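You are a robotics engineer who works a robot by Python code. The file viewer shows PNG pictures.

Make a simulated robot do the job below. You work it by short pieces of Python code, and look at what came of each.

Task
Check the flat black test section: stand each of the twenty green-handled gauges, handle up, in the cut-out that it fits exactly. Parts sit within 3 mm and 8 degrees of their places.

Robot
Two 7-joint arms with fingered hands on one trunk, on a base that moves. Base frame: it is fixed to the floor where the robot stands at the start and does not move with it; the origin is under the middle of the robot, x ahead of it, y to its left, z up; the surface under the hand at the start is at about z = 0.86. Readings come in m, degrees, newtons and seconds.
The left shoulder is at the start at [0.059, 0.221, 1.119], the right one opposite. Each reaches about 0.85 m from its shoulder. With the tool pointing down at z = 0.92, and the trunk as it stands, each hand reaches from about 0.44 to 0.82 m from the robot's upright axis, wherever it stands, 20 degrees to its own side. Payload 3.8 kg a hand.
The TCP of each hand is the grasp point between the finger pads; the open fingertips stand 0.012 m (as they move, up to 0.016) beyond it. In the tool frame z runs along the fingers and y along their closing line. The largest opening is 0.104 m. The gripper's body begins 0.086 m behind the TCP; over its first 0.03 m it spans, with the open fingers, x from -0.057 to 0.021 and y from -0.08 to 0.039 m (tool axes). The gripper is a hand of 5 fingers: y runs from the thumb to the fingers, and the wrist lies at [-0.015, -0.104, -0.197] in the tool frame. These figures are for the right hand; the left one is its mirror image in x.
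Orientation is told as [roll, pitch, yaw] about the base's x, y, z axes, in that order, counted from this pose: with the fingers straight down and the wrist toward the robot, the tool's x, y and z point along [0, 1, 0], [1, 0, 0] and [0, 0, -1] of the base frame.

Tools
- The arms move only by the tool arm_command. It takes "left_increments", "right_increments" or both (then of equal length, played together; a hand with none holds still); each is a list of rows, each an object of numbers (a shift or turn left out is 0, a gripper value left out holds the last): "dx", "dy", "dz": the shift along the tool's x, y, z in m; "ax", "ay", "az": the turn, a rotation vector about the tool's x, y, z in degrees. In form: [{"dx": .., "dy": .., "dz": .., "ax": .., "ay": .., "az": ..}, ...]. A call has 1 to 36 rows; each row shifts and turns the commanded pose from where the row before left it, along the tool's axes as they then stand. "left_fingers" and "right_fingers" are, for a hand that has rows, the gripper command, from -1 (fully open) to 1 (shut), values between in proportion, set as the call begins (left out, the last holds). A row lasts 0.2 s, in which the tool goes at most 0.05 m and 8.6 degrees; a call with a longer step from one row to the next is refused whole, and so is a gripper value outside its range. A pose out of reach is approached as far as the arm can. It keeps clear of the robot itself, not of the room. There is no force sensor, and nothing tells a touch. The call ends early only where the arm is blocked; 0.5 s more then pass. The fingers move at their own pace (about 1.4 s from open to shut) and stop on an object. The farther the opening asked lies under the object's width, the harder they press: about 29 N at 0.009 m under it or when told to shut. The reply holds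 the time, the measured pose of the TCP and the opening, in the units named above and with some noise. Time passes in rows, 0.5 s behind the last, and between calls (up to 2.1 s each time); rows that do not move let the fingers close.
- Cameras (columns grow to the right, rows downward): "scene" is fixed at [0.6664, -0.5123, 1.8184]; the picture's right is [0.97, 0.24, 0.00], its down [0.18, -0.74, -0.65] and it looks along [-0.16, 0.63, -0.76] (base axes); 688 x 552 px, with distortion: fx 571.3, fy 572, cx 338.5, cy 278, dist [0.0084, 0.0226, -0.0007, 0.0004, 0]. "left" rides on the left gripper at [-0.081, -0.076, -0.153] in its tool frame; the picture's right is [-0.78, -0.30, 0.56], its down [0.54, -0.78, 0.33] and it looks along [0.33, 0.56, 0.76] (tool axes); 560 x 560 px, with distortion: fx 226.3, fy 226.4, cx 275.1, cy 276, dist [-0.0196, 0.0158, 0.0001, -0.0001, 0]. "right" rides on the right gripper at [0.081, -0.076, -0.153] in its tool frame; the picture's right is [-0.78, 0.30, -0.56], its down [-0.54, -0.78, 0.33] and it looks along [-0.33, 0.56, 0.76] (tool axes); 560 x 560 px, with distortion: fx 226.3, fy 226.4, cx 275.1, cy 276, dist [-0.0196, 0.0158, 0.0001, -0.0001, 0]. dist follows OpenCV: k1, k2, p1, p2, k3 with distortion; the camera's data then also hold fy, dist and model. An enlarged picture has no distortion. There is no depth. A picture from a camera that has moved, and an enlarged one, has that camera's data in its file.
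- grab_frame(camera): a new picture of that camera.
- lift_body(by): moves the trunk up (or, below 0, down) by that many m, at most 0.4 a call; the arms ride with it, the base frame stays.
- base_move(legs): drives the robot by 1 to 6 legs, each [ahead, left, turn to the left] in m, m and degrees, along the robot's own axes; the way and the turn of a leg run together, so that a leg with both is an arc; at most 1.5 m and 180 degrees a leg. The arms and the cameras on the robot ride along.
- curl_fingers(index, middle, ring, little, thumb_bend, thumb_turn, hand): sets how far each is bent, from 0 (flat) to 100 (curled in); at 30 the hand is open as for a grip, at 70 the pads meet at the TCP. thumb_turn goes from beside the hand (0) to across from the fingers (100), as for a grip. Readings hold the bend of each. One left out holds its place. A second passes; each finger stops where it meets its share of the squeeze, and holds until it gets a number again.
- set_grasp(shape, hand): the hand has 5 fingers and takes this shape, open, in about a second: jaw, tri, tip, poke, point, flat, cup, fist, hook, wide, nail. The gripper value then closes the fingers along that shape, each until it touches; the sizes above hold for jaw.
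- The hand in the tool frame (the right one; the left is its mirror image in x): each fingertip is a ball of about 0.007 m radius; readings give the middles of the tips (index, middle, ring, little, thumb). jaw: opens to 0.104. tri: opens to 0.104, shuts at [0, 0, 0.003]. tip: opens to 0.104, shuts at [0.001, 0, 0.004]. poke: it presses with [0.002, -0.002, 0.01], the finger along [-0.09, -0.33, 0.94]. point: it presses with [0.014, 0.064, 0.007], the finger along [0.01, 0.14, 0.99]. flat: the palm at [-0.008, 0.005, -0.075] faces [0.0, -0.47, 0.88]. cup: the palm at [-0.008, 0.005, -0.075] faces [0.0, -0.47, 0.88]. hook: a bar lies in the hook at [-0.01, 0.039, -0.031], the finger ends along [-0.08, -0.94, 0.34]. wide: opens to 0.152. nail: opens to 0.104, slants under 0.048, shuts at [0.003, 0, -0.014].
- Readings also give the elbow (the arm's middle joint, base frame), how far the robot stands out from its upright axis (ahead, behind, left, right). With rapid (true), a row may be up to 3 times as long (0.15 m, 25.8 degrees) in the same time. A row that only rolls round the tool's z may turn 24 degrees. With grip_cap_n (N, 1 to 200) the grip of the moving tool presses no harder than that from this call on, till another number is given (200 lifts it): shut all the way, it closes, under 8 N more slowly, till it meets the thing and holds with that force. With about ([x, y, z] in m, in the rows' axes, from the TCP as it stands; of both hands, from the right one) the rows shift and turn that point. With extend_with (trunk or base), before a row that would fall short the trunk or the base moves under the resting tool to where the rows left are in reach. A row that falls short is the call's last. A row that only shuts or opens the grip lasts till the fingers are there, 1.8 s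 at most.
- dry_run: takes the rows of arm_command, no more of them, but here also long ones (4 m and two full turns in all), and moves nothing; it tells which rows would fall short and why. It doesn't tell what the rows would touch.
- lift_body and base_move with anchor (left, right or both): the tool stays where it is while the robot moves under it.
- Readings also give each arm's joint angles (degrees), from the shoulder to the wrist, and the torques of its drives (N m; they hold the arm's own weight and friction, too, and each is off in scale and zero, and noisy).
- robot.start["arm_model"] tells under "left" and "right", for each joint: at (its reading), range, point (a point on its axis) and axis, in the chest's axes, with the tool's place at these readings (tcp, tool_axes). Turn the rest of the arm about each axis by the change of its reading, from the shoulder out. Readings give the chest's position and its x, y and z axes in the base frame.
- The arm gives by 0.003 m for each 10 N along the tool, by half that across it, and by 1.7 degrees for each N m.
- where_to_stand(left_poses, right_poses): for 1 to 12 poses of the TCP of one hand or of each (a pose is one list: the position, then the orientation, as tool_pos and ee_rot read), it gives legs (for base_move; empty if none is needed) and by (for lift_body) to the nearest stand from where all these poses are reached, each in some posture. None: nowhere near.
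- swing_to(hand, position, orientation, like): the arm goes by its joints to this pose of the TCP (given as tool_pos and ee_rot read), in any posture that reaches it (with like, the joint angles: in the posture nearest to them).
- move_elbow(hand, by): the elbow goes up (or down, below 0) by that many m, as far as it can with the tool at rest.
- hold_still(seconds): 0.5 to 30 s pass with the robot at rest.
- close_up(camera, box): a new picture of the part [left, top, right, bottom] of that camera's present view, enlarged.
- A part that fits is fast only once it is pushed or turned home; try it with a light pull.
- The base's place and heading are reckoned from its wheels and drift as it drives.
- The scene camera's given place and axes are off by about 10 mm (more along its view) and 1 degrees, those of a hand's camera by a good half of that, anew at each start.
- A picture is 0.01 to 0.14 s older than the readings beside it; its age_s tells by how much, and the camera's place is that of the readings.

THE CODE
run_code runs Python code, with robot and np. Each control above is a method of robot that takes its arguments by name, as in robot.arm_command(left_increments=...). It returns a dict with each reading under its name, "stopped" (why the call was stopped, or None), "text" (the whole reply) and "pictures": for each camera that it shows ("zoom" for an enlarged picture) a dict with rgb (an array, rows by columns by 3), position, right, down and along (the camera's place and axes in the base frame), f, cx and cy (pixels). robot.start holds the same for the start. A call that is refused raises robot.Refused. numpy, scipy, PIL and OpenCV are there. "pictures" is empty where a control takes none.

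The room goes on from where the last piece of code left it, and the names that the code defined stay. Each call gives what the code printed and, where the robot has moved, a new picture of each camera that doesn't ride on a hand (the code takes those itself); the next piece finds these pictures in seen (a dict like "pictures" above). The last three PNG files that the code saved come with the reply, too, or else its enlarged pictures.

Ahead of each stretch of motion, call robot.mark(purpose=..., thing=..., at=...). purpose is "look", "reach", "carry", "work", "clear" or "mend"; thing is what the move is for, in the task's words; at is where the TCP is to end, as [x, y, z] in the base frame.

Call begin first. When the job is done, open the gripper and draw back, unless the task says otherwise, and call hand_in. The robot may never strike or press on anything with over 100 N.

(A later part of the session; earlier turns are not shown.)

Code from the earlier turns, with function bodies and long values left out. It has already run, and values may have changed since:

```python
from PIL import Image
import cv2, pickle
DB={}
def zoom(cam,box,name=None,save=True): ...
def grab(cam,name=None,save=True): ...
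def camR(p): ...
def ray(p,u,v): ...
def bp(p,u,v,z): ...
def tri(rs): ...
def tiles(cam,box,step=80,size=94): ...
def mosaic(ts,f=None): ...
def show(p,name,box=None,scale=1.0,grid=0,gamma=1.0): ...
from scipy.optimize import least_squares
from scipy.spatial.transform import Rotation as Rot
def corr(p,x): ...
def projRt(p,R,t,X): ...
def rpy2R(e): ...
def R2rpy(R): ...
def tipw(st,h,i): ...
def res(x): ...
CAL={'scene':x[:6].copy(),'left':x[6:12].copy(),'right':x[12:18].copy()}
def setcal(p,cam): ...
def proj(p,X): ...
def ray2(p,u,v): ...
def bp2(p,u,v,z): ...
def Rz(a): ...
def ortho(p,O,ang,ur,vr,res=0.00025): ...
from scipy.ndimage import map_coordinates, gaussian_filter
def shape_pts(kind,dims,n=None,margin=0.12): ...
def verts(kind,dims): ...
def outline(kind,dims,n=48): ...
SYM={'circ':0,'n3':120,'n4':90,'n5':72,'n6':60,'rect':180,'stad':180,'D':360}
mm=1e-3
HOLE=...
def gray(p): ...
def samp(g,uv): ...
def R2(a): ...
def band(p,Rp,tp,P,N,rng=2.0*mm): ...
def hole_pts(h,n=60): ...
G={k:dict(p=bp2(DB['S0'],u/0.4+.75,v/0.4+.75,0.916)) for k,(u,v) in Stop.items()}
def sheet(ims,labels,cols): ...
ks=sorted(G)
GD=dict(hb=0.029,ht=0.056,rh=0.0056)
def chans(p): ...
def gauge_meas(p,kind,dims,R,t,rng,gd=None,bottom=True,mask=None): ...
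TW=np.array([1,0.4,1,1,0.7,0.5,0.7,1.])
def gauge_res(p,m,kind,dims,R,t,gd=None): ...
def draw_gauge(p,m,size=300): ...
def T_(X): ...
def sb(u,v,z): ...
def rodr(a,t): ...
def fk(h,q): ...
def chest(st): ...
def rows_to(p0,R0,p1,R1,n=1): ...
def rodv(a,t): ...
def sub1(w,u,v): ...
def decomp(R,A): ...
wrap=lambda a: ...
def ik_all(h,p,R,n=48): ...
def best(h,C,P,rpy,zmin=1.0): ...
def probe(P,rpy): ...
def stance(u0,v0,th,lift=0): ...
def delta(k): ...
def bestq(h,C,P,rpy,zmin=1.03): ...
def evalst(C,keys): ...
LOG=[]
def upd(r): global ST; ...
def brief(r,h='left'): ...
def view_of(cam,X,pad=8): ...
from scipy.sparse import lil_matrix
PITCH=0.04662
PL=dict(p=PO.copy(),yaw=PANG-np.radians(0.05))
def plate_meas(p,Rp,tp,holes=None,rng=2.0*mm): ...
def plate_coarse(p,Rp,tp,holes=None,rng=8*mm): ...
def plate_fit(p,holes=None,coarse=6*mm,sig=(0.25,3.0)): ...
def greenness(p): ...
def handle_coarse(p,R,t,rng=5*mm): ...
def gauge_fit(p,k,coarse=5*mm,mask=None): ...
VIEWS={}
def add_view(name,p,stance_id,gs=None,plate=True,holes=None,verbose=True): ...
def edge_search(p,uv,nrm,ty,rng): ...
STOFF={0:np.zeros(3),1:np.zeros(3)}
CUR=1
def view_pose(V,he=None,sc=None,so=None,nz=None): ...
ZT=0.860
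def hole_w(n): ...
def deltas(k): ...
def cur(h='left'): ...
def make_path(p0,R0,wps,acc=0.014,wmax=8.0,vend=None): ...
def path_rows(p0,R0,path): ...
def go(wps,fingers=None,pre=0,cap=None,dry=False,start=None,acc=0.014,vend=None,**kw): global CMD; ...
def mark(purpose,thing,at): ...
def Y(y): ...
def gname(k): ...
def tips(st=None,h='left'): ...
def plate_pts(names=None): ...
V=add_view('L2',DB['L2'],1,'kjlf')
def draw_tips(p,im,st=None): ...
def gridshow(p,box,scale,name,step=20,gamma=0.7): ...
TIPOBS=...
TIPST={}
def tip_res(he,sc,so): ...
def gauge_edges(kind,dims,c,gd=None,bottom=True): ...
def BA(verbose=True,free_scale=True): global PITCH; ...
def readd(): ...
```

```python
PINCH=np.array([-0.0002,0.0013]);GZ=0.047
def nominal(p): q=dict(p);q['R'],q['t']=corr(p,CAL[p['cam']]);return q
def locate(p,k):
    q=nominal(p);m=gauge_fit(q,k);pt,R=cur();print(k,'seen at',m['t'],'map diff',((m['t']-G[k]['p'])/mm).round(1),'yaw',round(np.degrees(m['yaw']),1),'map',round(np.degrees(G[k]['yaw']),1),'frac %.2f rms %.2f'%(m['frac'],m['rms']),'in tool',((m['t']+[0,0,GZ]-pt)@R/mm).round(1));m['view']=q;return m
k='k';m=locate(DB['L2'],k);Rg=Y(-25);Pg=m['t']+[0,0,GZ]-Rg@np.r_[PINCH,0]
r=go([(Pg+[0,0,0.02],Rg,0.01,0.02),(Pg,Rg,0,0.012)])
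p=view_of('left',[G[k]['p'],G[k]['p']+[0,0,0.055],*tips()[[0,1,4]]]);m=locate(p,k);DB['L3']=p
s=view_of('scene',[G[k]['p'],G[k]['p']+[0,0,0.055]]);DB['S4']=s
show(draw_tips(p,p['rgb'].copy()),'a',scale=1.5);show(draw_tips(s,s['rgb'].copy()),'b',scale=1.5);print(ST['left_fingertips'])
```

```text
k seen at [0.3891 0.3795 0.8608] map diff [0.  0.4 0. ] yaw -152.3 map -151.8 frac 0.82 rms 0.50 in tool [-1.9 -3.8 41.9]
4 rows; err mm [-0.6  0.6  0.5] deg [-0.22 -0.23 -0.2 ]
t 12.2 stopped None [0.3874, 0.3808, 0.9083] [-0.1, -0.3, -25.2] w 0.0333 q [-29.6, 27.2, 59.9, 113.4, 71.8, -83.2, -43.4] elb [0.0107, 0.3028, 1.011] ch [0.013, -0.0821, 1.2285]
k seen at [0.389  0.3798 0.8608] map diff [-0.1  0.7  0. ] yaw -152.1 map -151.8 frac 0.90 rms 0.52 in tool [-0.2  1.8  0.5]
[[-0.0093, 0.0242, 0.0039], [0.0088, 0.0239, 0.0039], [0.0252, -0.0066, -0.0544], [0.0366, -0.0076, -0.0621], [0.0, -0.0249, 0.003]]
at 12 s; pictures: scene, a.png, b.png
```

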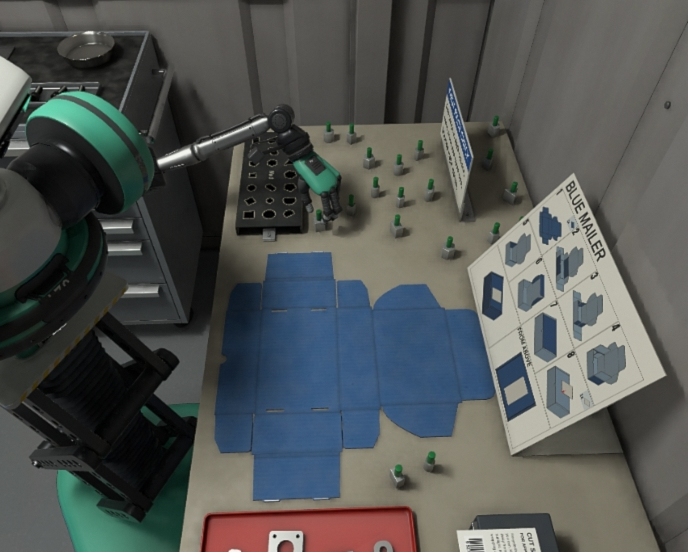

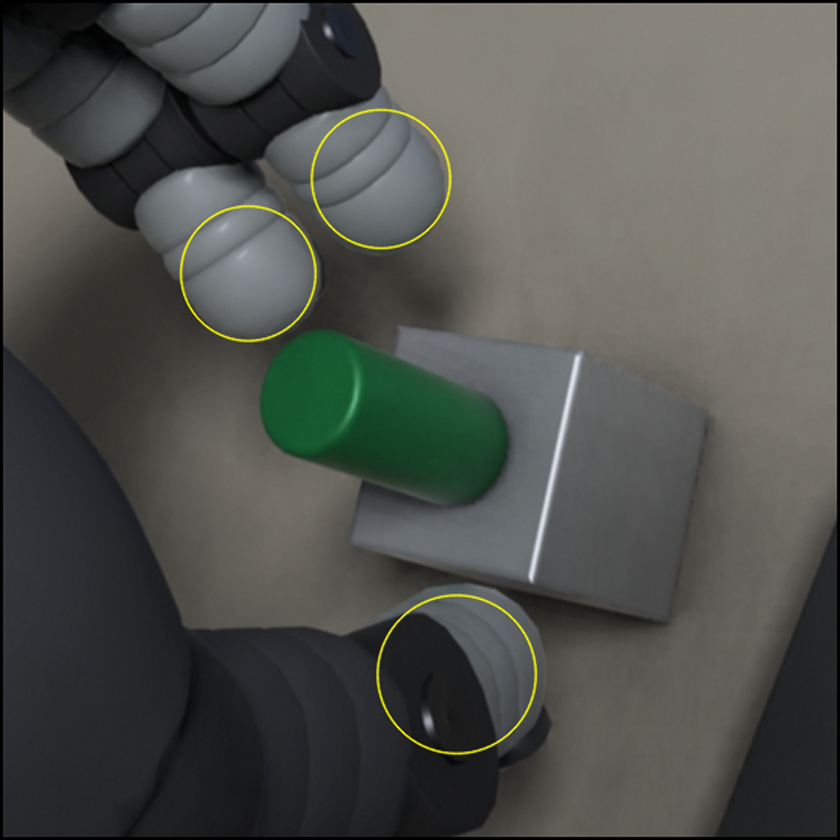

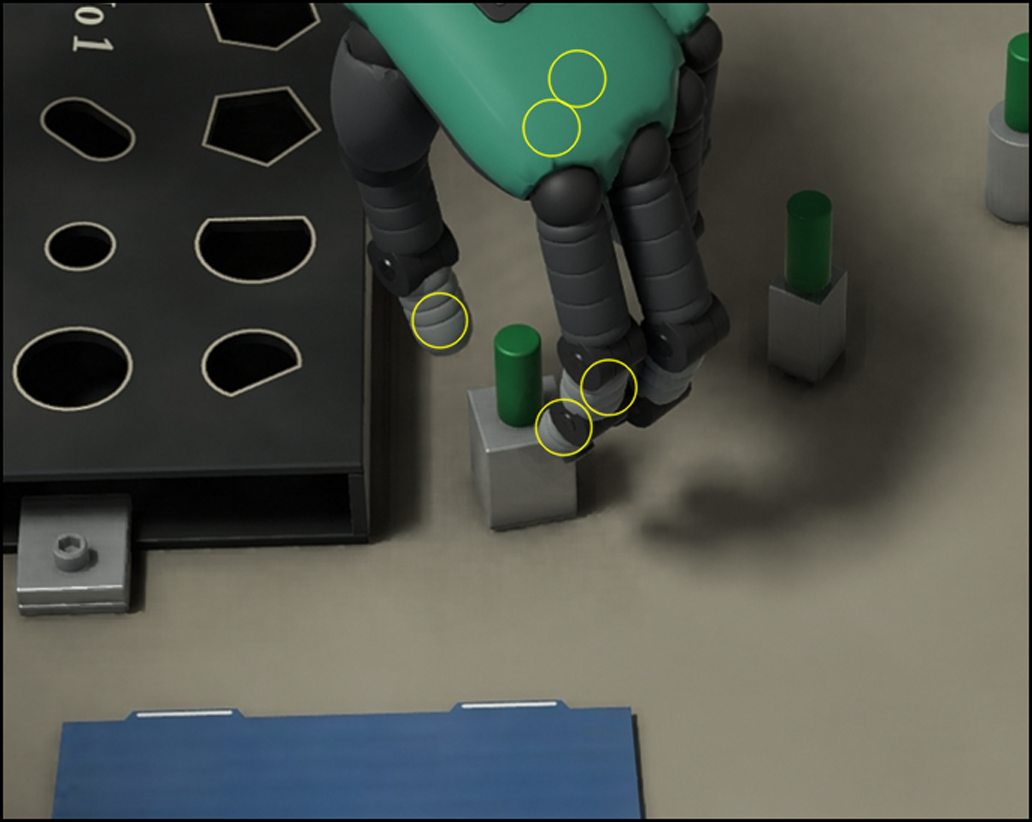

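```python
def grip(v,cap=None,n=1):
    a=dict(left_increments=[dict(dx=0.0)]*n,left_fingers=float(v))
    if cap: a['grip_cap_n']=cap
    r=upd(robot.arm_command(**a));brief(r);print('  tips',[r['left_fingertips'][i] for i in(0,1,4)],r['left_bend']);return r
def finger_mask(p,st,grow=1.5*mm):
    """True for model points that no fingertip or last finger link hides"""
    pt=np.array(st['left_tool_pos']);Rt=rpy2R(st['left_ee_rot']);F=np.array(st['left_fingertips']);B=[]
    for i in(0,1): B+=[(F[i]+np.array([0,0.016,-0.012])*s,0.007+0.002*s) for s in(0,.5,1,1.5)]+[(F[i]+[0,0.022,-0.03],0.011)]
    B+=[(F[4]+np.array([0,-0.012,-0.022])*s,0.0078+0.003*s) for s in(0,.3,.6,1,1.5,2)]
    C=np.array([b[0] for b in B])@Rt.T+pt;rr=np.array([b[1] for b in B])+grow
    def f(X):
        d=X-p['t'];L=np.linalg.norm(d,axis=1);d=d/L[:,None];cc=C-p['t'];al=d@cc.T;dist=np.sqrt(np.maximum((cc**2).sum(1)[None]-al**2,0))
        return ~((dist<rr[None])&(al<L[:,None]+0.004)).any(1)
    return f
def held_fit(views,k,R,t,st,zsig=0.5,verbose=True,rngs=(1.5,0.9,0.6,0.45)):
    """6-dof pose of a held gauge from the given views"""
    g=G[k];R0,t0=R.copy(),t.copy();x=np.zeros(6);piv=np.array([0,0,0.044])
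    def pose(x):
        R=Rot.from_rotvec(np.radians(x[:3])).as_matrix()@R0;return R,t0+R0@piv-R@piv+x[3:]*mm
    for rg in rngs:
        R,t=pose(x);ms=[];sc=[]
        for p in views:
            s=p['f']/np.linalg.norm(t-p['t'])*mm;fm=finger_mask(p,st);sc.append(s)
            ms.append(gauge_meas(p,g['kind'],g['dims'],R,t,max(2.5,rg*s),mask=lambda P,ty,uv:fm(P@R.T+t)))
        def f(x):
            R,t=pose(x);return np.concatenate([gauge_res(p,m,g['kind'],g['dims'],R,t)/max(0.35,0.08*s) for p,m,s in zip(views,ms,sc)])
        for it in range(3):
            r=f(x);w=1/(1+(r/(rg*3))**2);J=np.array([(f(x+d)-f(x-d))/0.02 for d in np.eye(6)*0.01]).T
            Pm=np.diag(1/np.array([3,3,5 if g['kind']!='circ' else 0.01,2,2,zsig])**2);H=J.T@(J*w[:,None])/4+Pm;x=x-np.linalg.solve(H,J.T@(w*r)/4+Pm@x)
    R,t=pose(x);sd=np.sqrt(np.diag(np.linalg.inv(H)))
    if verbose: print('held',k,'dx',x.round(2),'sd',sd.round(2),'n',[(int(m['ok'].sum()),int(m['vis'].sum())) for m in ms],'med',np.median(np.abs(r)).round(2))
    return R,t,ms
r=grip(1,cap=12)
def hand_gauge_view(k,t,R=np.eye(3)): return view_of('left',[t,t+R@[0,0,0.055]])
p=hand_gauge_view(k,G[k]['p']);s=view_of('scene',[G[k]['p'],G[k]['p']+[0,0,0.055]])
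Rk,tk,ms=held_fit([p],k,Rz(m['yaw']),m['t'],ST)
Rk2,tk2,ms2=held_fit([p,s],k,Rz(m['yaw']),m['t'],ST)
show(np.hstack([draw_gauge(p,ms2[0],700),draw_gauge(s,ms2[1],700)]),'a');
```

```text
t 13.9 stopped None [0.3874, 0.3809, 0.9083] [-0.1, -0.3, -25.2] w 0.0049 q [-29.6, 27.2, 59.9, 113.4, 71.7, -83.2, -43.4] elb [0.0107, 0.3028, 1.011] ch [0.013, -0.082, 1.2285]
  tips [[-0.0087, 0.0123, 0.004], [0.0091, 0.0043, 0.0037], [-0.0005, -0.009, 0.002]] [66.0, 71.0, 96.0, 97.0, 67.0, 100.0]
held k dx [ 1.73  1.72 -5.4   0.61 -2.13 -0.02] sd [0.22 0.27 0.64 0.33 0.1  0.43] n [(64, 89)] med 0.48
held k dx [ 2.37  1.25 -4.16 -0.03 -2.34  0.52] sd [0.16 0.2  0.48 0.08 0.05 0.1 ] n [(63, 89), (67, 102)] med 0.99
at 14 s; pictures: scene, a.png
```

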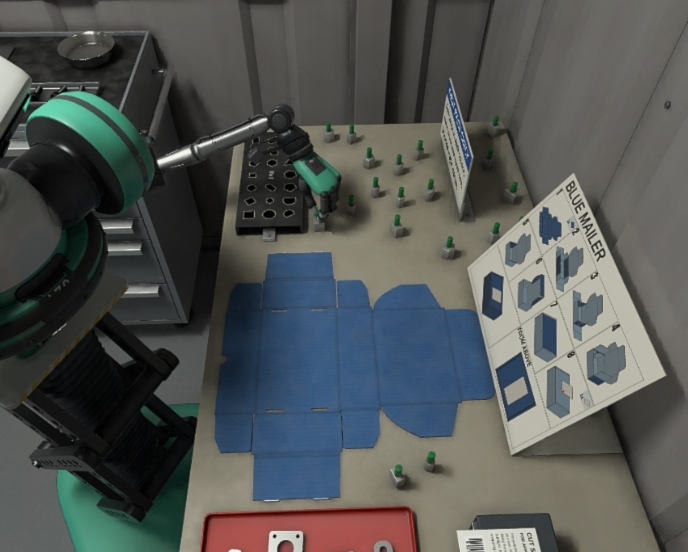

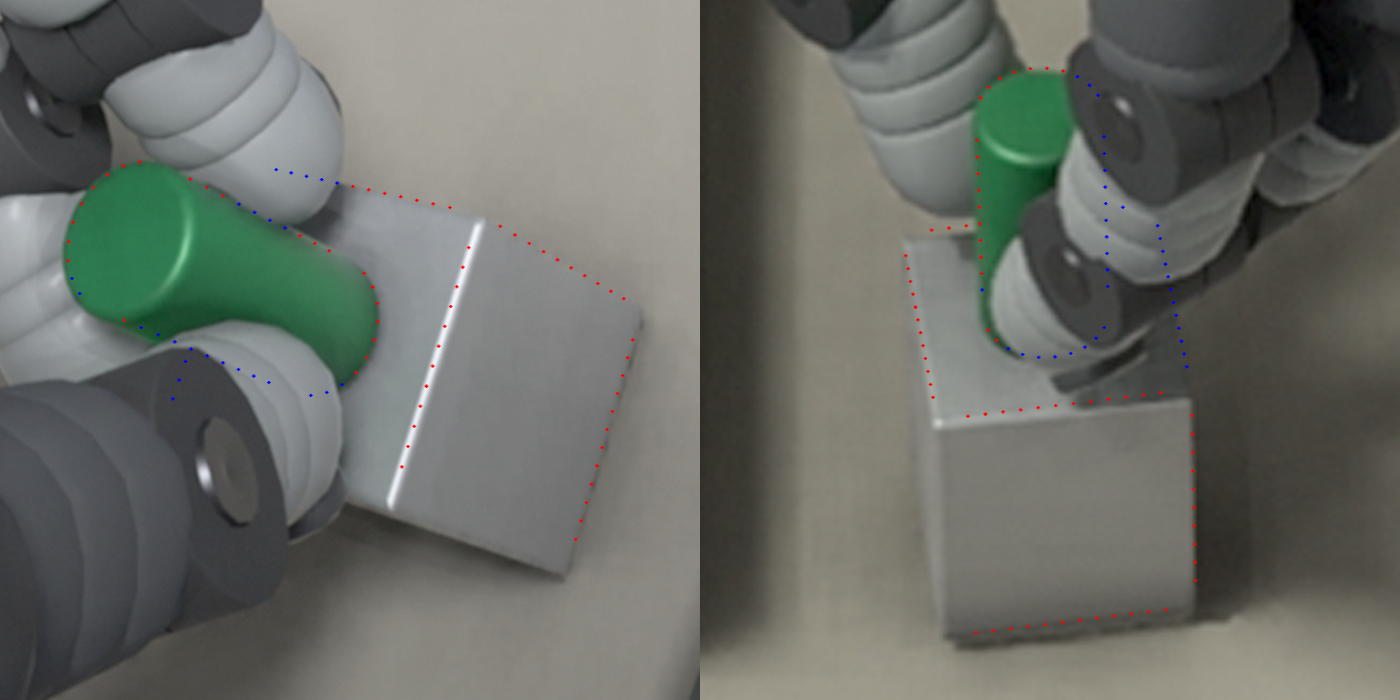

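```python
HELD={}
def set_held(k,R,t):
    pt,Rt=cur();HELD.update(k=k,R=Rt.T@R,t=Rt.T@(t-pt));G[k]['moved']=True
    print('in tool: bottom',(HELD['t']/mm).round(1),'grip pt',((HELD['t']+HELD['R']@[0,0,0.044])/mm).round(1),'axis deg',np.degrees(HELD['R'][:2,2]).round(1))
def held_w():
    pt,Rt=cur();return Rt@HELD['R'],pt+Rt@HELD['t']
def tool_for(Rg,tg):
    Rt=Rg@HELD['R'].T;return tg-Rt@HELD['t'],Rt
def yaw_of(R): return np.arctan2(R[1,0]-R[0,1],R[0,0]+R[1,1])
def goal_yaw(k,want_tool_yaw,plyaw=None):
    """gauge yaw in the cut-out for which the tool's yaw is nearest to the wanted one"""
    y=yaw_of(Y(want_tool_yaw)@HELD['R']);s=np.radians(SYM[G[k]['kind']])
    if s==0: return y
    a=HOLE[G[k]['hole']]['ang']+(PL['yaw'] if plyaw is None else plyaw);return y+(a-y+s/2)%s-s/2
set_held(k,Rk,tk)
hp=hole_w(G[k]['hole']);gy=goal_yaw(k,-35);Pt,Rt=tool_for(Rz(gy),hp+[0,0,0.007]);print(Pt,R2rpy(Rt))
p0_,R0_=cur();mark('carry',gname(k),Pt-[0,0,0.033])
r=go([(p0_+[0,0,0.06],R0_,0.03,0.03),(Pt+[0,0,0.024],Rt,0.03,0.04),(Pt,Rt,0,0.01)])
print(ST['left_fingertips'])
```

```text
in tool: bottom [-1.2  1.3 47.5] grip pt [-2.   3.3  3.5] axis deg [-1.   2.5]
[0.2262 0.3584 0.9439] [ -1.042   -2.549  -31.8892]
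10 rows; err mm [-0.8 -0.1 -3.7] deg [ 0.18 -0.17 -0.1 ]
t 16.3 stopped None [0.2254, 0.3583, 0.9402] [-0.8, -2.6, -32.0] w 0.002 q [-43.7, 5.2, 80.8, 128.4, 89.9, -95.3, -60.2] elb [-0.0922, 0.225, 1.0284] ch [0.012, -0.0812, 1.2268]
[[-0.0086, 0.0106, 0.0039], [0.0089, 0.001, 0.0029], [0.0248, -0.0053, -0.065], [0.0369, -0.0059, -0.071], [0.0004, -0.0069, 0.0023]]
at 16 s; pictures: scene
```

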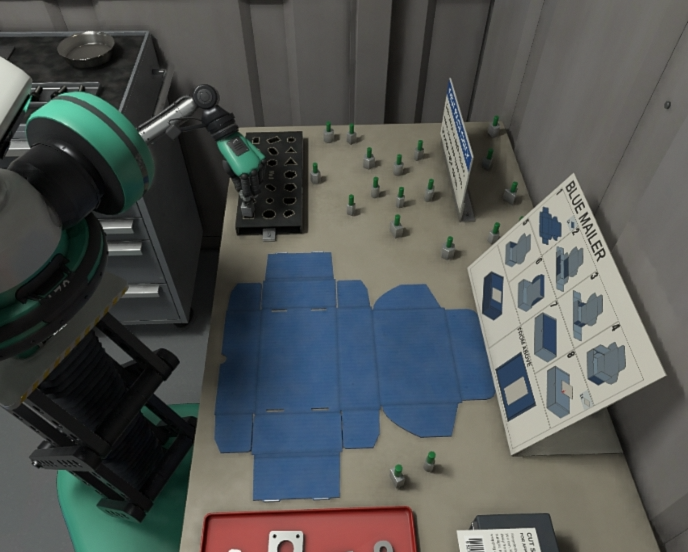

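```python
def near_holes(n,d=0.075): return [m for m in HOLE if np.linalg.norm(HOLE[m]['c']-HOLE[n]['c'])<d]
Rk,tk=held_w();hn=G[k]['hole']
p=view_of('left',np.vstack([plate_pts(near_holes(hn)),tk+[0,0,0.055]]),pad=3);s=view_of('scene',np.vstack([plate_pts(near_holes(hn)),tk+[0,0,0.055]]),pad=3)
DB['L5']=p;DB['S5']=s
show(draw_tips(p,p['rgb'].copy()),'a',scale=0.8);show(s,'b',scale=1.5);
```

```text
at 16 s; pictures: a.png, b.png
```

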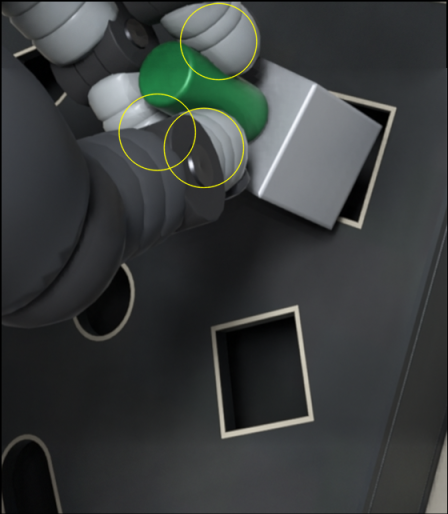

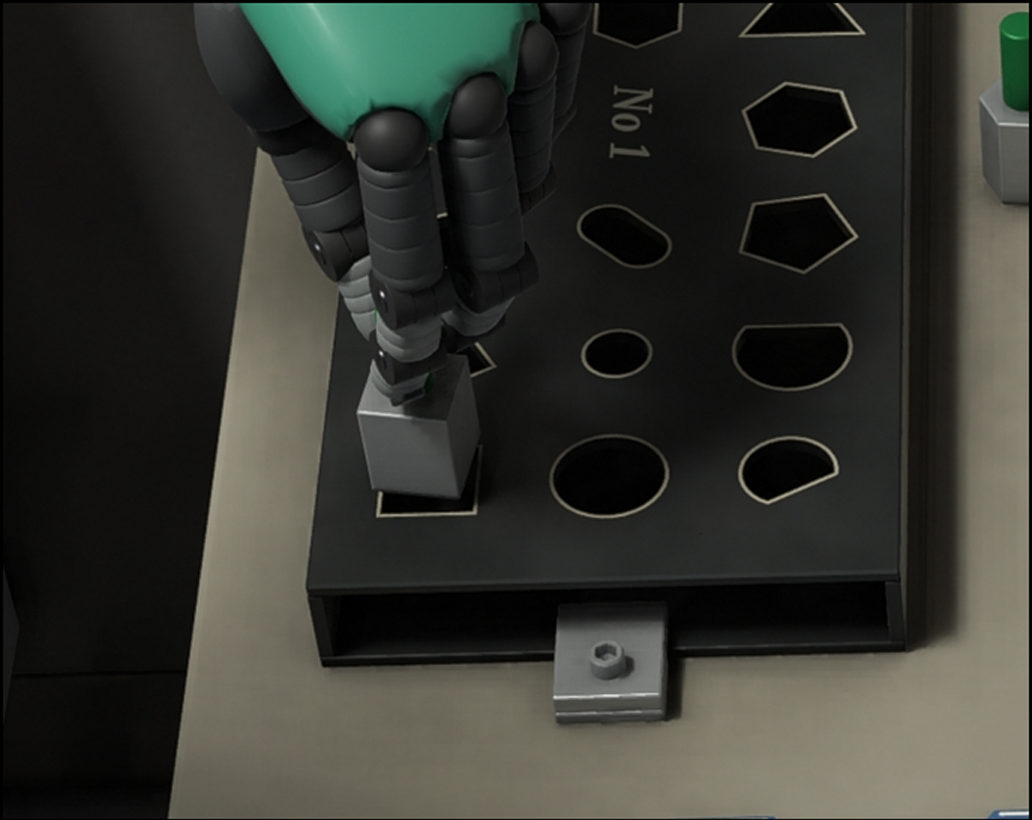

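```python
print(robot.grab_frame(camera='left')['text'])
def held_coarse(p,k,R,t,st,yr=25,rng=5*mm):
    """search yaw and shift of a held gauge by edge strength"""
    g=G[k];fm=finger_mask(p,st);s=p['f']/np.linalg.norm(t-p['t'])*mm
    im=p['rgb'].astype(np.float32);S=im.sum(2)+30;sg=max(1.2,0.3*s);A=[gaussian_filter(x,sg) for x in(np.log(S),6*(im[...,2]-im[...,0])/S,3*(im[...,1]-(im[...,0]+im[...,2])/2)/S)]
    Gy,Gx=zip(*[np.gradient(a) for a in A]);n=int(rng/mm*s);stp=max(1,int(0.45*s));D=np.array([(a,b) for a in range(-n,n+1,stp) for b in range(-n,n+1,stp)]);best=(-1,);h,w=S.shape
    for dy in(np.arange(-yr,yr+.1,2.5) if g['kind']!='circ' else[0]):
        Rr=R@Rz(np.radians(dy));P,T,ty,vis=gauge_edges(g['kind'],g['dims'],Rr.T@(p['t']-t));X=P@Rr.T+t;ok=vis&fm(X);uv=proj(p,X[ok]);tv=proj(p,X[ok]+T[ok]@Rr.T*1e-4)-uv;tv/=np.linalg.norm(tv,axis=1)[:,None]
        U=np.round(uv).astype(int)[None]+D[:,None];u=np.clip(U[...,0],0,w-1);v=np.clip(U[...,1],0,h-1)
        E=np.sqrt(sum((gy[v,u]*tv[:,0]-gx[v,u]*tv[:,1])**2 for gx,gy in zip(Gx,Gy)))*sg;sc=np.minimum(E,0.07).mean(1)
        if sc.max()>best[0]: best=(sc.max(),dy,D[sc.argmax()],Rr)
    Xm=t+R@[0,0,0.025];u=proj(p,Xm)[0]+best[2];d=bp2(p,u[0],u[1],Xm[2])-Xm;print('coarse',round(best[0],3),best[1],(d/mm).round(1));return best[3],t+d
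def align_scene(s,ph,holes):
    """shift the scene view so that it sees the plate where the hand view does"""
    ms=plate_fit(s,None,coarse=3*mm,sig=(0.02,3));c=np.r_[np.mean([HOLE[n]['c'] for n in holes],0),0]
    X=ms['R']@c+ms['t'];o,d=s['t'],(X-s['t'])/np.linalg.norm(X-s['t']);dd=ph['R']@c+ph['t']-X;q=dict(s);q['t']=s['t']+dd-d*(d@dd);print('scene shift',((q['t']-s['t'])/mm).round(2));return q
ph=plate_fit(p,None,coarse=3*mm);print(ph['x'].round(2),len(ph['P']),ph['rms'],set(ph['ids']))
s2=align_scene(s,ph,[hn])
Rk,tk=held_w();Rk,tk=held_coarse(p,k,Rk,tk,ST)
R1,t1,ms=held_fit([p],k,Rk,tk,ST);R2_,t2,ms2=held_fit([p,s2],k,R1,t1,ST,zsig=1)
def rel(ph,hn,R,t):
    c=ph['R']@np.r_[HOLE[hn]['c'],0]+ph['t'];Rr=(ph['R']@Rz(HOLE[hn]['ang'])).T@R;sy=SYM[HOLE[hn]['kind']] or 1e-9;y=(np.degrees(yaw_of(Rr))+sy/2)%sy-sy/2
    print('  rel: bottom mm',((t-c)/mm).round(2),'tilt deg',np.degrees((R[:,2]-ph['R'][:,2])[:2]).round(2),'yaw',round(y,2));return t-c,y
rel(ph,hn,R1,t1);rel(ph,hn,R2_,t2)
show(np.hstack([draw_gauge(p,ms2[0],700),draw_gauge(s2,ms2[1],700)]),'a');
```

```text
taken
[-0.09  0.1   0.03 -1.3  -0.04  0.21] 86 0.18610950142814706 {np.str_('C7'), np.str_('C6'), np.str_('B6'), np.str_('B5')}
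scene shift [-1.22 -0.08  0.5 ]
coarse 0.064 -15.0 [ 0.5 -0.1  0. ]
held k dx [ 2.19  1.9   2.53  0.26 -0.03  0.22] sd [0.22 0.33 0.53 0.29 0.08 0.35] n [(66, 111)] med 0.51
held k dx [ 0.53 -1.13  1.58 -1.46 -0.25  1.75] sd [0.16 0.21 0.34 0.1  0.05 0.11] n [(74, 114), (70, 135)] med 1.04
  rel: bottom mm [-0.1   1.59  3.1 ] tilt deg [ 1.68 -2.42] yaw -12.6
  rel: bottom mm [-0.75  1.72  4.85] tilt deg [ 0.63 -2.91] yaw -10.99
at 16 s; pictures: a.png
```

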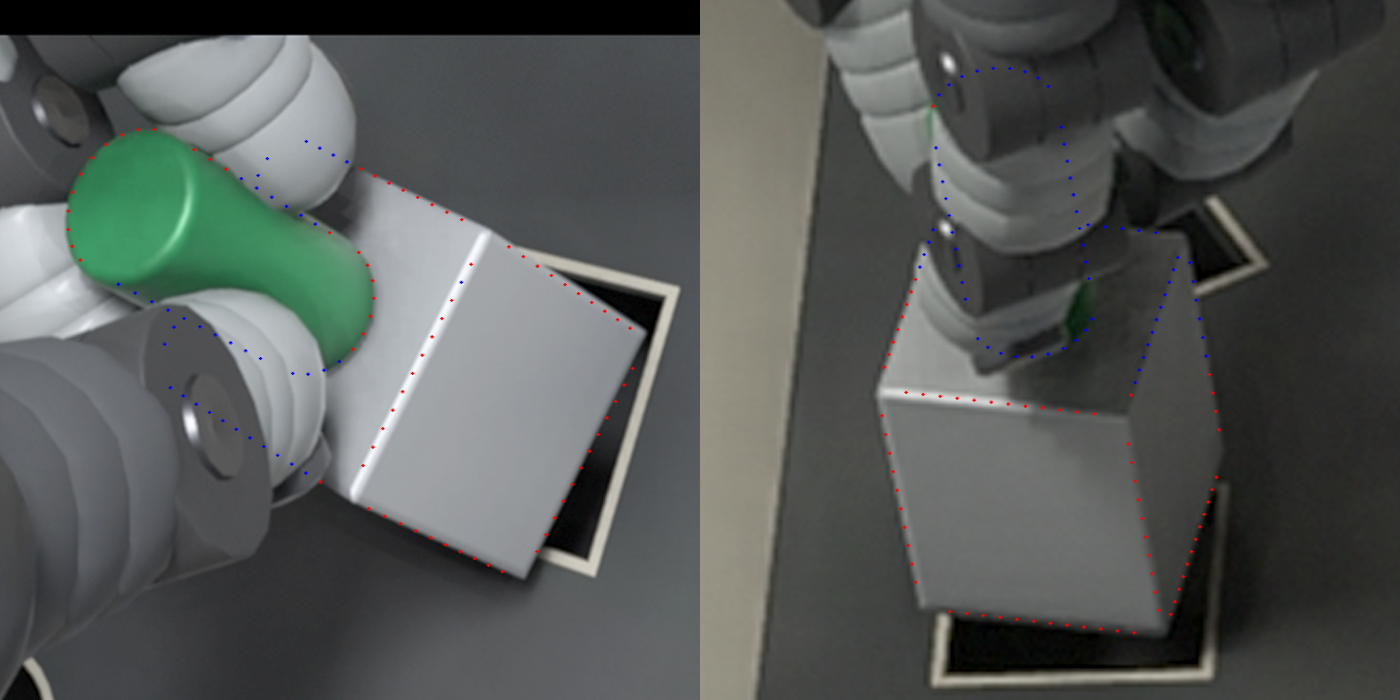

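```python
def prof_img(p,k,R,t,rng=2.0):
    """edge profiles (grey) across each model edge type, in mm outward"""
    g=G[k];c=R.T@(p['t']-t);P,T,ty,vis=gauge_edges(g['kind'],g['dims'],c);X=P@R.T+t;uv=proj(p,X);tv=proj(p,X+T@R.T*1e-4)-uv;tv/=np.linalg.norm(tv,axis=1)[:,None];nr=np.c_[-tv[:,1],tv[:,0]]
    cen=proj(p,np.c_[0*P[:,:2],np.where(ty==1,0.01,P[:,2])]@R.T+t);nr*=np.sign(((uv-cen)*nr).sum(1))[:,None]
    s=p['f']/((t+R@[0,0,.02]-p['t'])@p['R'][:,2])*mm;ss=np.linspace(-rng,rng,161);Q=uv[:,None]+nr[:,None]*ss[None,:,None]*s
    I=np.stack([samp(p['rgb'][...,i].astype(np.float32),Q) for i in range(3)],-1);o=np.argsort(ty,kind='stable');o=o[vis[o]];im=np.clip(I[o],0,255).astype(np.uint8);im=cv2.resize(im,None,fx=2,fy=6,interpolation=cv2.INTER_NEAREST);im[::3,161]=(255,0,0)
    for i,j in enumerate(o):
        if i==0 or ty[j]!=ty[o[i-1]]: cv2.putText(im,str(ty[j]),(2,i*6+14),0,0.5,(255,255,0),1);im[i*6]=255
    out=np.zeros((800,330,3),np.uint8);out[:min(800,len(im)),:322]=im[:800];return out
ims=[]
for n in('L2','L3'):
    q=nominal(DB[n]);mv=G['k'].pop('moved',None);mm_=gauge_fit(q,'k');G['k']['moved']=True;ims.append(prof_img(q,'k',Rz(mm_['yaw']),mm_['t']))
ims.append(prof_img(p,'k',R1,t1));ims.append(prof_img(s2,'k',R2_,t2));ims.append(prof_img(DB['L2'],'f',Rz(VIEWS['L2']['g']['f']['yaw']),VIEWS['L2']['g']['f']['t']))
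show(np.hstack(ims),'a',gamma=0.8);
c=proj(s2,t2)[0];gridshow(s2,[int(c[0]-70),int(c[1]-70),int(c[0]+70),int(c[1]+50)],7,'b',gamma=0.8)
```

```text
at 16 s; pictures: a.png, b.png
```

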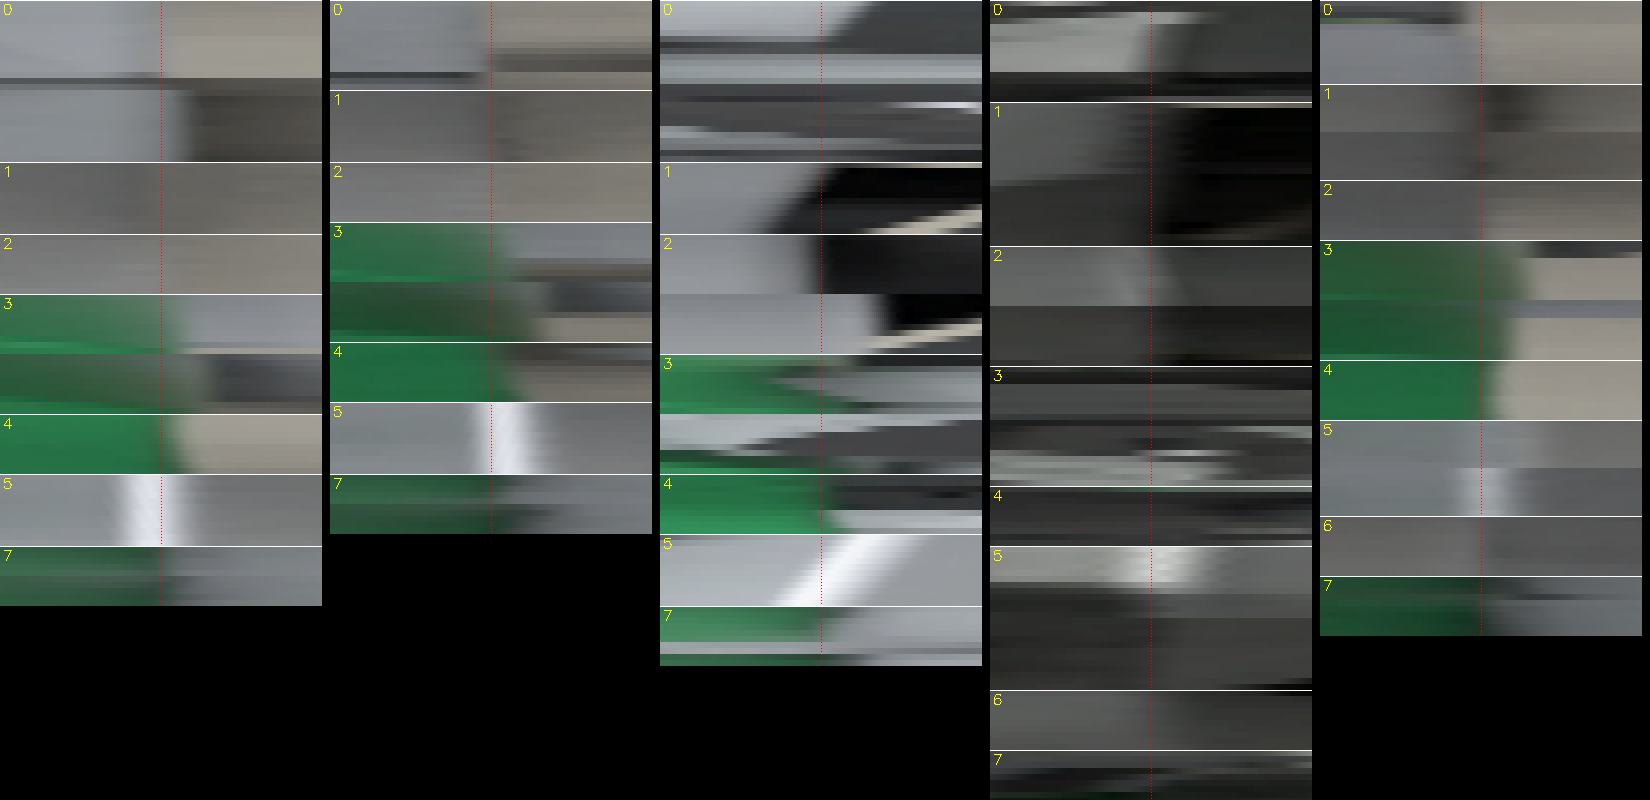

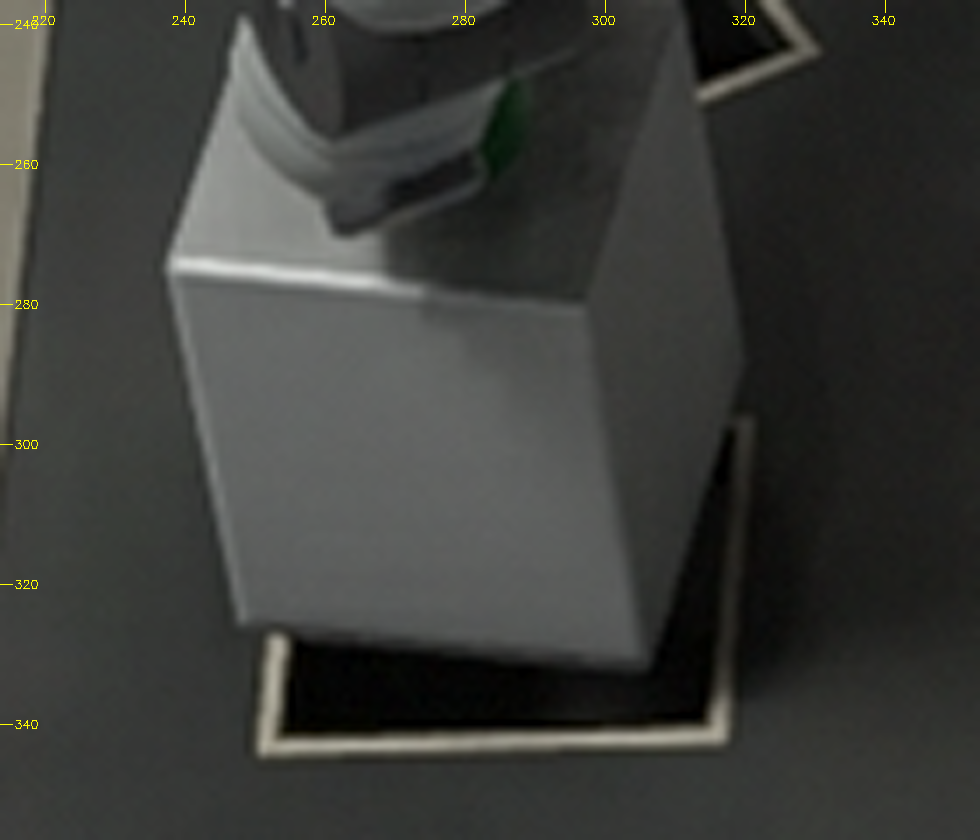

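```python
from scipy.ndimage import gaussian_filter1d
def edge_search(p,uv,nrm,ty,rng,sc=5.0):
    pad=max(3,0.8*sc);s=np.arange(-np.ceil(rng+pad),np.ceil(rng+pad)+.01,0.5);Q=uv[:,None,:]+nrm[:,None,:]*s[None,:,None];tg=np.c_[nrm[:,1],-nrm[:,0]][:,None,:]
    I=np.mean([np.stack([samp(c,Q+tg*a*0.25*sc) for c in chans(p)],-1) for a in(-1,0,1)],0);L=I.mean(-1);dI=gaussian_filter1d(I,1.0,axis=1,order=1,mode='nearest')*2;dL=dI.mean(-1);dC=dI-dL[...,None]
    kc=np.where(np.isin(ty,(3,)),1.0,np.where(np.isin(ty,(4,7)),1.5,4.0))[:,None]
    E=np.sqrt(dL**2+kc**2*(dC**2).sum(-1))/(L.mean(1,keepdims=True)+20)
    wide=np.isin(ty,(5,));E[wide]=gaussian_filter1d(E[wide],max(1,0.33*sc*2),axis=1,mode='nearest')*1.3
    pk=np.zeros(E.shape,bool);pk[:,1:-1]=(E[:,1:-1]>=E[:,:-2])&(E[:,1:-1]>=E[:,2:]);pk&=(np.abs(s)<=rng)[None]
    Ew=np.minimum(E,0.06+0.15*E)*np.exp(-0.5*(s/(rng*0.9))**2)*pk
    k=np.clip(Ew.argmax(1),1,len(s)-2);i=np.arange(len(k));a,b,c=E[i,k-1],E[i,k],E[i,k+1]
    off=s[k]+0.5*np.clip(0.5*(a-c)/np.minimum(a-2*b+c,-1e-9),-1,1)
    h,w=p['rgb'].shape[:2]
    ok=(b>0.008)&pk[i,k]&(Q[...,0].min(1)>1)&(Q[...,1].min(1)>1)&(Q[...,0].max(1)<w-2)&(Q[...,1].max(1)<h-2)
    return off,ok,b
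def gauge_meas(p,kind,dims,R,t,rng,gd=None,bottom=True,mask=None):
    c=R.T@(p['t']-t);P,T,ty,vis=gauge_edges(kind,dims,c,gd,bottom)
    uv=proj(p,P@R.T+t);tv=proj(p,(P+T*1e-4)@R.T+t)-uv;tv/=np.linalg.norm(tv,axis=1)[:,None];nr=np.c_[-tv[:,1],tv[:,0]]
    off,ok,b=edge_search(p,uv,nr,ty,rng,p['f']/np.linalg.norm(c)*mm)
    if mask is not None: vis=vis&mask(P,ty,uv)
    ok&=vis
    return dict(q=uv+nr*off[:,None],nr=nr,ok=ok,ty=ty,uv=uv,vis=vis,c=c)
TW=np.array([1,0.6,1,0.8,0.6,1,0.8,0.5]);GD['rh']=0.006
# free-size fits on the close views
def size_fit(p,k,R,t,st=None,free6=False):
    g=G[k];x=np.zeros(10)
    def pose(x): return Rot.from_rotvec(np.radians(x[:3])).as_matrix()@R,t+x[3:6]*mm
    gdx=lambda x:dict(hb=GD['hb']+x[7]*mm,ht=GD['ht']+x[8]*mm,rh=GD['rh']+x[9]*mm)
    s=p['f']/np.linalg.norm(t-p['t'])*mm
    for rg in(1.2,0.8,0.6,0.5):
        Rr,tt=pose(x);fm=finger_mask(p,st) if st else None;m=gauge_meas(p,g['kind'],g['dims']+x[6]*mm,Rr,tt,max(2,rg*s),gdx(x),mask=(lambda P,ty,uv:fm(P@Rr.T+tt)) if st else None)
        so=least_squares(lambda x:np.r_[gauge_res(p,m,g['kind'],g['dims']+x[6]*mm,*pose(x),gdx(x)),x[:2]*(0.1 if free6 else 100),x[2]*.05,x[5]*100,x[6:]*0.3],x,loss='cauchy',f_scale=max(0.5,rg*s/4));x=so.x
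    return x,np.median(np.abs(so.fun[:-8])),m
ims=[]
for n,kk in(('L2','k'),('L3','k'),('L2','f')):
    q=nominal(DB[n]);x,e,m_=size_fit(q,kk,Rz(G[kk]['yaw0']),G[kk]['p0']);print(n,kk,x.round(2),round(e,2));ims.append(draw_gauge(q,m_,400))
x,e,m_=size_fit(p,'k',R1,t1,ST,True);print('held',x.round(2),round(e,2));ims.append(draw_gauge(p,m_,400))
for kk in 'abcdefghijlmst':
    x,e,m_=size_fit(DB['S0'],kk,Rz(G[kk]['yaw0']),G[kk]['p0']);print('S0',kk,x[2:].round(2),round(e,2))
show(np.hstack(ims),'a');print(G['k']['dims'],HOLE['C7']['dims'])
```

```text
L2 k [ 0.    0.   -0.55  0.32  0.64 -0.    0.16 -0.78 -0.82 -0.07] 0.1
L3 k [ 0.    0.   -0.47  0.04  1.03 -0.    0.23 -0.66 -0.55 -0.04] 0.16
L2 f [ 0.   -0.    0.45 -0.17 -0.22  0.    0.08  0.26  0.48 -0.08] 0.19
held [ 0.01  0.4   3.08  0.6   0.19 -0.    0.31 -0.98 -1.71  0.06] 0.12
S0 a [-0.    0.05 -0.12  0.    0.09 -0.05  0.45 -0.28] 0.25
S0 b [-0.18  0.09 -0.32  0.    0.11 -0.09  0.26 -0.19] 0.11
S0 c [ 0.24  0.03 -0.27  0.    0.04  0.14  0.21 -0.25] 0.18
S0 d [ 0.    0.05 -0.6   0.   -0.06  0.42  0.48 -0.29] 0.21
S0 e [ 0.43 -0.07  0.9  -0.    0.01 -0.85 -0.72 -0.19] 0.15
S0 f [-0.53  0.01 -0.13 -0.    0.07 -0.32  0.09 -0.18] 0.19
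S0 g [ 0.    0.09 -0.52  0.   -0.    0.26  0.42 -0.24] 0.18
S0 h [ 1.45 -0.13  1.2  -0.    0.22 -1.86 -1.16 -0.26] 0.16
S0 i [-0.01 -0.   -0.2   0.    0.03 -0.39  0.23 -0.28] 0.22
S0 j [ 0.22  0.14 -0.4   0.   -0.    0.34  0.24 -0.16] 0.16
S0 l [-0.62  0.06  0.16  0.    0.07 -0.67 -0.38 -0.17] 0.08
S0 m [-0.81 -0.03  0.1  -0.    0.12 -0.51 -0.11 -0.24] 0.19
S0 s [-0.12  0.07  0.27 -0.    0.08 -0.29 -0.85 -0.07] 0.2
S0 t [ 0.    0.12  0.23 -0.    0.07 -1.   -0.78 -0.1 ] 0.14
[0.0114] [0.0123]
at 16 s; pictures: a.png
```

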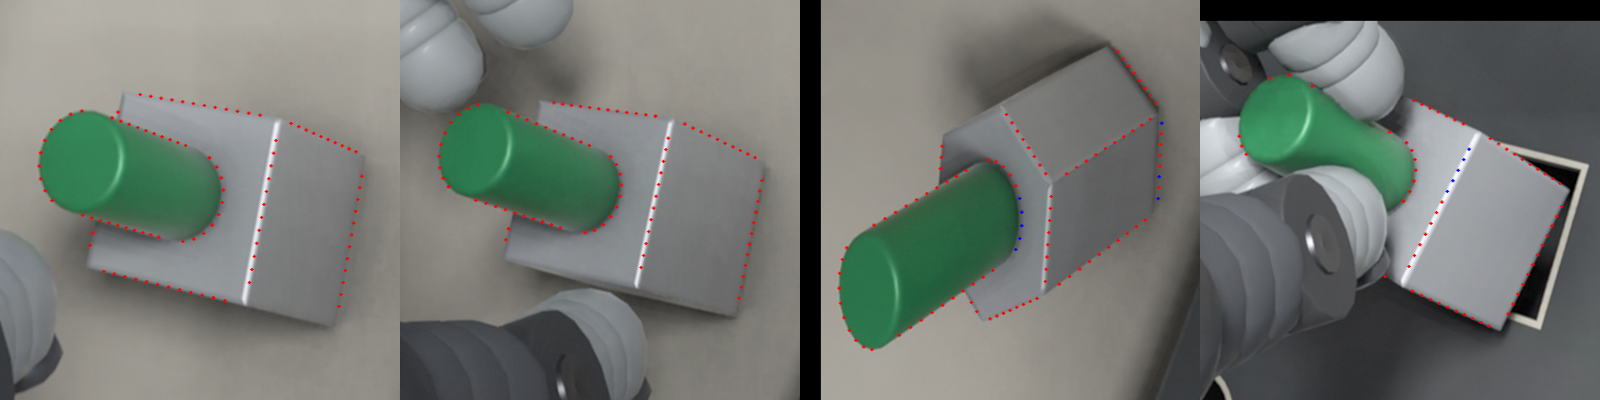

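```python
for kk in ks: G[kk]['dims']=HOLE[G[kk]['hole']]['dims']-0.77*mm
GD.update(hb=0.0284,ht=0.0536,rh=0.00593)
def add_view(name,p,stance_id,gs=None,plate=True,holes=None,verbose=True):
    V=dict(p=p,stance=stance_id,g={},plate=plate_fit(p,holes) if plate else None,noise=np.zeros(6))
    if V['plate'] is not None and (len(V['plate']['P'])<60 or V['plate']['frac']<0.7): V['plate']=None
    if verbose and V['plate'] is not None: m=V['plate'];print(name,'plate',m['x'].round(2),len(m['P']),round(m['rms'],2),round(m['frac'],2))
    for k in (gs if gs is not None else ks):
        g=G[k];sv=(g['p'],g['yaw']);g['p'],g['yaw']=g.get('p0',g['p']),g.get('yaw0',g['yaw'])
        try: m=gauge_fit(p,k)
        finally: g['p'],g['yaw']=sv
        if m is not None and m['frac']>0.55:
            if p['cam']=='scene': m['ok']&=(m['ty']!=1)|(np.arange(len(m['ok']))%4==0)
            V['g'][k]=m
            if verbose: print('  ',k,((m['t']-G[k]['p'])/mm)[:2].round(1),round(np.degrees(m['yaw']-G[k]['yaw']),1),'frac %.2f rms %.2f sc %.2f'%(m['frac'],m['rms'],m['sc']))
    VIEWS[name]=V;return V
add_view('L3',DB['L3'],1,'k',plate=False);add_view('L5',DB['L5'],1,'')
readd();BA();readd();BA()
def held_fit(views,k,R,t,st,zsig=0.7,verbose=True,rngs=(1.6,1.2,0.9,0.6,0.45)):
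    g=G[k];R0,t0=R.copy(),t.copy();x=np.zeros(6);piv=np.array([0,0,0.044])
    def pose(x):
        R=Rot.from_rotvec(np.radians(x[:3])).as_matrix()@R0;return R,t0+R0@piv-R@piv+x[3:]*mm
    for rg in rngs:
        R,t=pose(x);ms=[];sc=[]
        for p in views:
            s=p['f']/np.linalg.norm(t-p['t'])*mm;fm=finger_mask(p,st,(0.8 if p['cam']=='left' else 2.5)*mm);sc.append(s)
            ms.append(gauge_meas(p,g['kind'],g['dims'],R,t,max(2.0,rg*s),mask=lambda P,ty,uv:fm(P@R.T+t)))
        def f(x):
            R,t=pose(x);return np.concatenate([gauge_res(p,m,g['kind'],g['dims'],R,t)/max(0.35,0.08*s) for p,m,s in zip(views,ms,sc)])
        for it in range(4):
            r=f(x);w=1/(1+(r/(rg*3))**2);J=np.array([(f(x+d)-f(x-d))/0.02 for d in np.eye(6)*0.01]).T
            Pm=np.diag(1/np.array([5,5,10 if g['kind']!='circ' else 0.01,3,3,zsig])**2);H=J.T@(J*w[:,None])/4+Pm;x=x-np.linalg.solve(H,J.T@(w*r)/4+Pm@x)
    R,t=pose(x);sd=np.sqrt(np.diag(np.linalg.inv(H)))
    if verbose: print('held',k,'dx',x.round(2),'sd',sd.round(2),'n',[(int(m['ok'].sum()),int(m['vis'].sum())) for m in ms],'med',np.median(np.abs(r)).round(2))
    return R,t,ms
p=nominal(DB['L5']);s=nominal(DB['S5']);ph=plate_fit(p,None,coarse=3*mm);print(ph['x'].round(2));s2=align_scene(s,ph,[hn])
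Rk,tk=held_w();Rk,tk=held_coarse(p,k,Rk,tk,ST)
R1,t1,ms=held_fit([p],k,Rk,tk,ST,zsig=1);R2_,t2,ms2=held_fit([p,s2],k,R1,t1,ST,zsig=1);rel(ph,hn,R1,t1);rel(ph,hn,R2_,t2)
show(np.hstack([draw_gauge(p,ms2[0],700),draw_gauge(s2,ms2[1],700)]),'a');
```

```text
k [-0.1  0.9] -0.3 frac 1.00 rms 0.30 sc 0.97
L5 plate [-0.09  0.1   0.03 -1.3  -0.04  0.21] 86 0.19 0.98
he [ 9.64  6.32  6.91  5.7   3.84 -4.21] +- [1.13 0.89 1.4  0.26 0.35 0.49]
sc [-19.3   -4.43   0.34  -6.41   7.25   0.41] +- [0.18 1.04 1.27 1.43 0.38 1.26]
pl [234.54 500.8  889.13 276.65] +- [0.41 0.42 0.4  1.63]
s [0.09] +- [1.02]
zt [860.6] +- [0.42]
pitch 0.04616211670505594 {'hb': 28.19, 'ht': 53.52, 'rh': 5.93} rms 0.4511864112271389 {0: array([ 0. ,  0.1, -0.7])} 4
tips [ 1.8 -1.8 -0.9  0.1 -1.1  1.4  0.4 -0.4 -0.5  1.3  0.5  0.6 -1.2 -0.6]
  nz L0 [ 0.68 -1.25 -0.02  0.    0.   -0.19]
  nz L1 [-0.02 -1.06  0.68 -0.64  0.56  0.75]
  nz L2 [-0.34  2.85 -0.04 -0.2  -0.16 -0.23]
  nz L3 [-0.11  0.06  0.04 -0.   -0.54 -0.28]
  nz L5 [ 0.39 -0.59 -0.57  0.66 -0.04 -0.22]
he [ 9.77  6.16  7.06  5.73  3.86 -4.25] +- [1.13 0.89 1.4  0.26 0.35 0.49]
sc [-19.28  -4.43   0.48  -6.45   7.26   0.5 ] +- [0.18 1.04 1.27 1.43 0.38 1.26]
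pl [234.54 500.82 889.14 276.54] +- [0.41 0.42 0.4  1.63]
s [0.05] +- [1.02]
zt [860.76] +- [0.42]
pitch 0.04616423605862794 {'hb': 28.04, 'ht': 53.4, 'rh': 5.93} rms 0.4592633594730405 {0: array([-0. ,  0.1, -0.7])} 4
tips [ 1.8 -1.8 -0.9  0.1 -1.1  1.4  0.4 -0.4 -0.5  1.3  0.5  0.5 -1.2 -0.6]
  nz L0 [ 0.62 -1.31 -0.02 -0.    0.   -0.17]
  nz L1 [-0.13 -0.81  0.71 -0.61  0.55  0.74]
  nz L2 [-0.2   2.62 -0.07 -0.22 -0.17 -0.2 ]
  nz L3 [-0.06 -0.02  0.02  0.01 -0.53 -0.3 ]
  nz L5 [ 0.34 -0.53 -0.54  0.66 -0.02 -0.23]
[-0.09  0.05  0.01 -0.83 -0.04  0.19]
scene shift [-0.78  0.01  0.38]
coarse 0.066 -12.5 [0.5 0.6 0. ]
held k dx [ 2.26  0.6   3.02 -0.99 -0.75  2.05] sd [0.17 0.21 0.38 0.28 0.06 0.37] n [(76, 76)] med 0.43
held k dx [-0.07 -0.05 -0.23  0.    0.   -0.03] sd [0.13 0.15 0.24 0.07 0.05 0.08] n [(78, 78), (72, 73)] med 0.5
  rel: bottom mm [-0.79  1.55  5.39] tilt deg [ 0.44 -2.52] yaw -9.69
  rel: bottom mm [-0.74  1.5   5.36] tilt deg [ 0.38 -2.45] yaw -9.92
at 16 s; pictures: a.png
```

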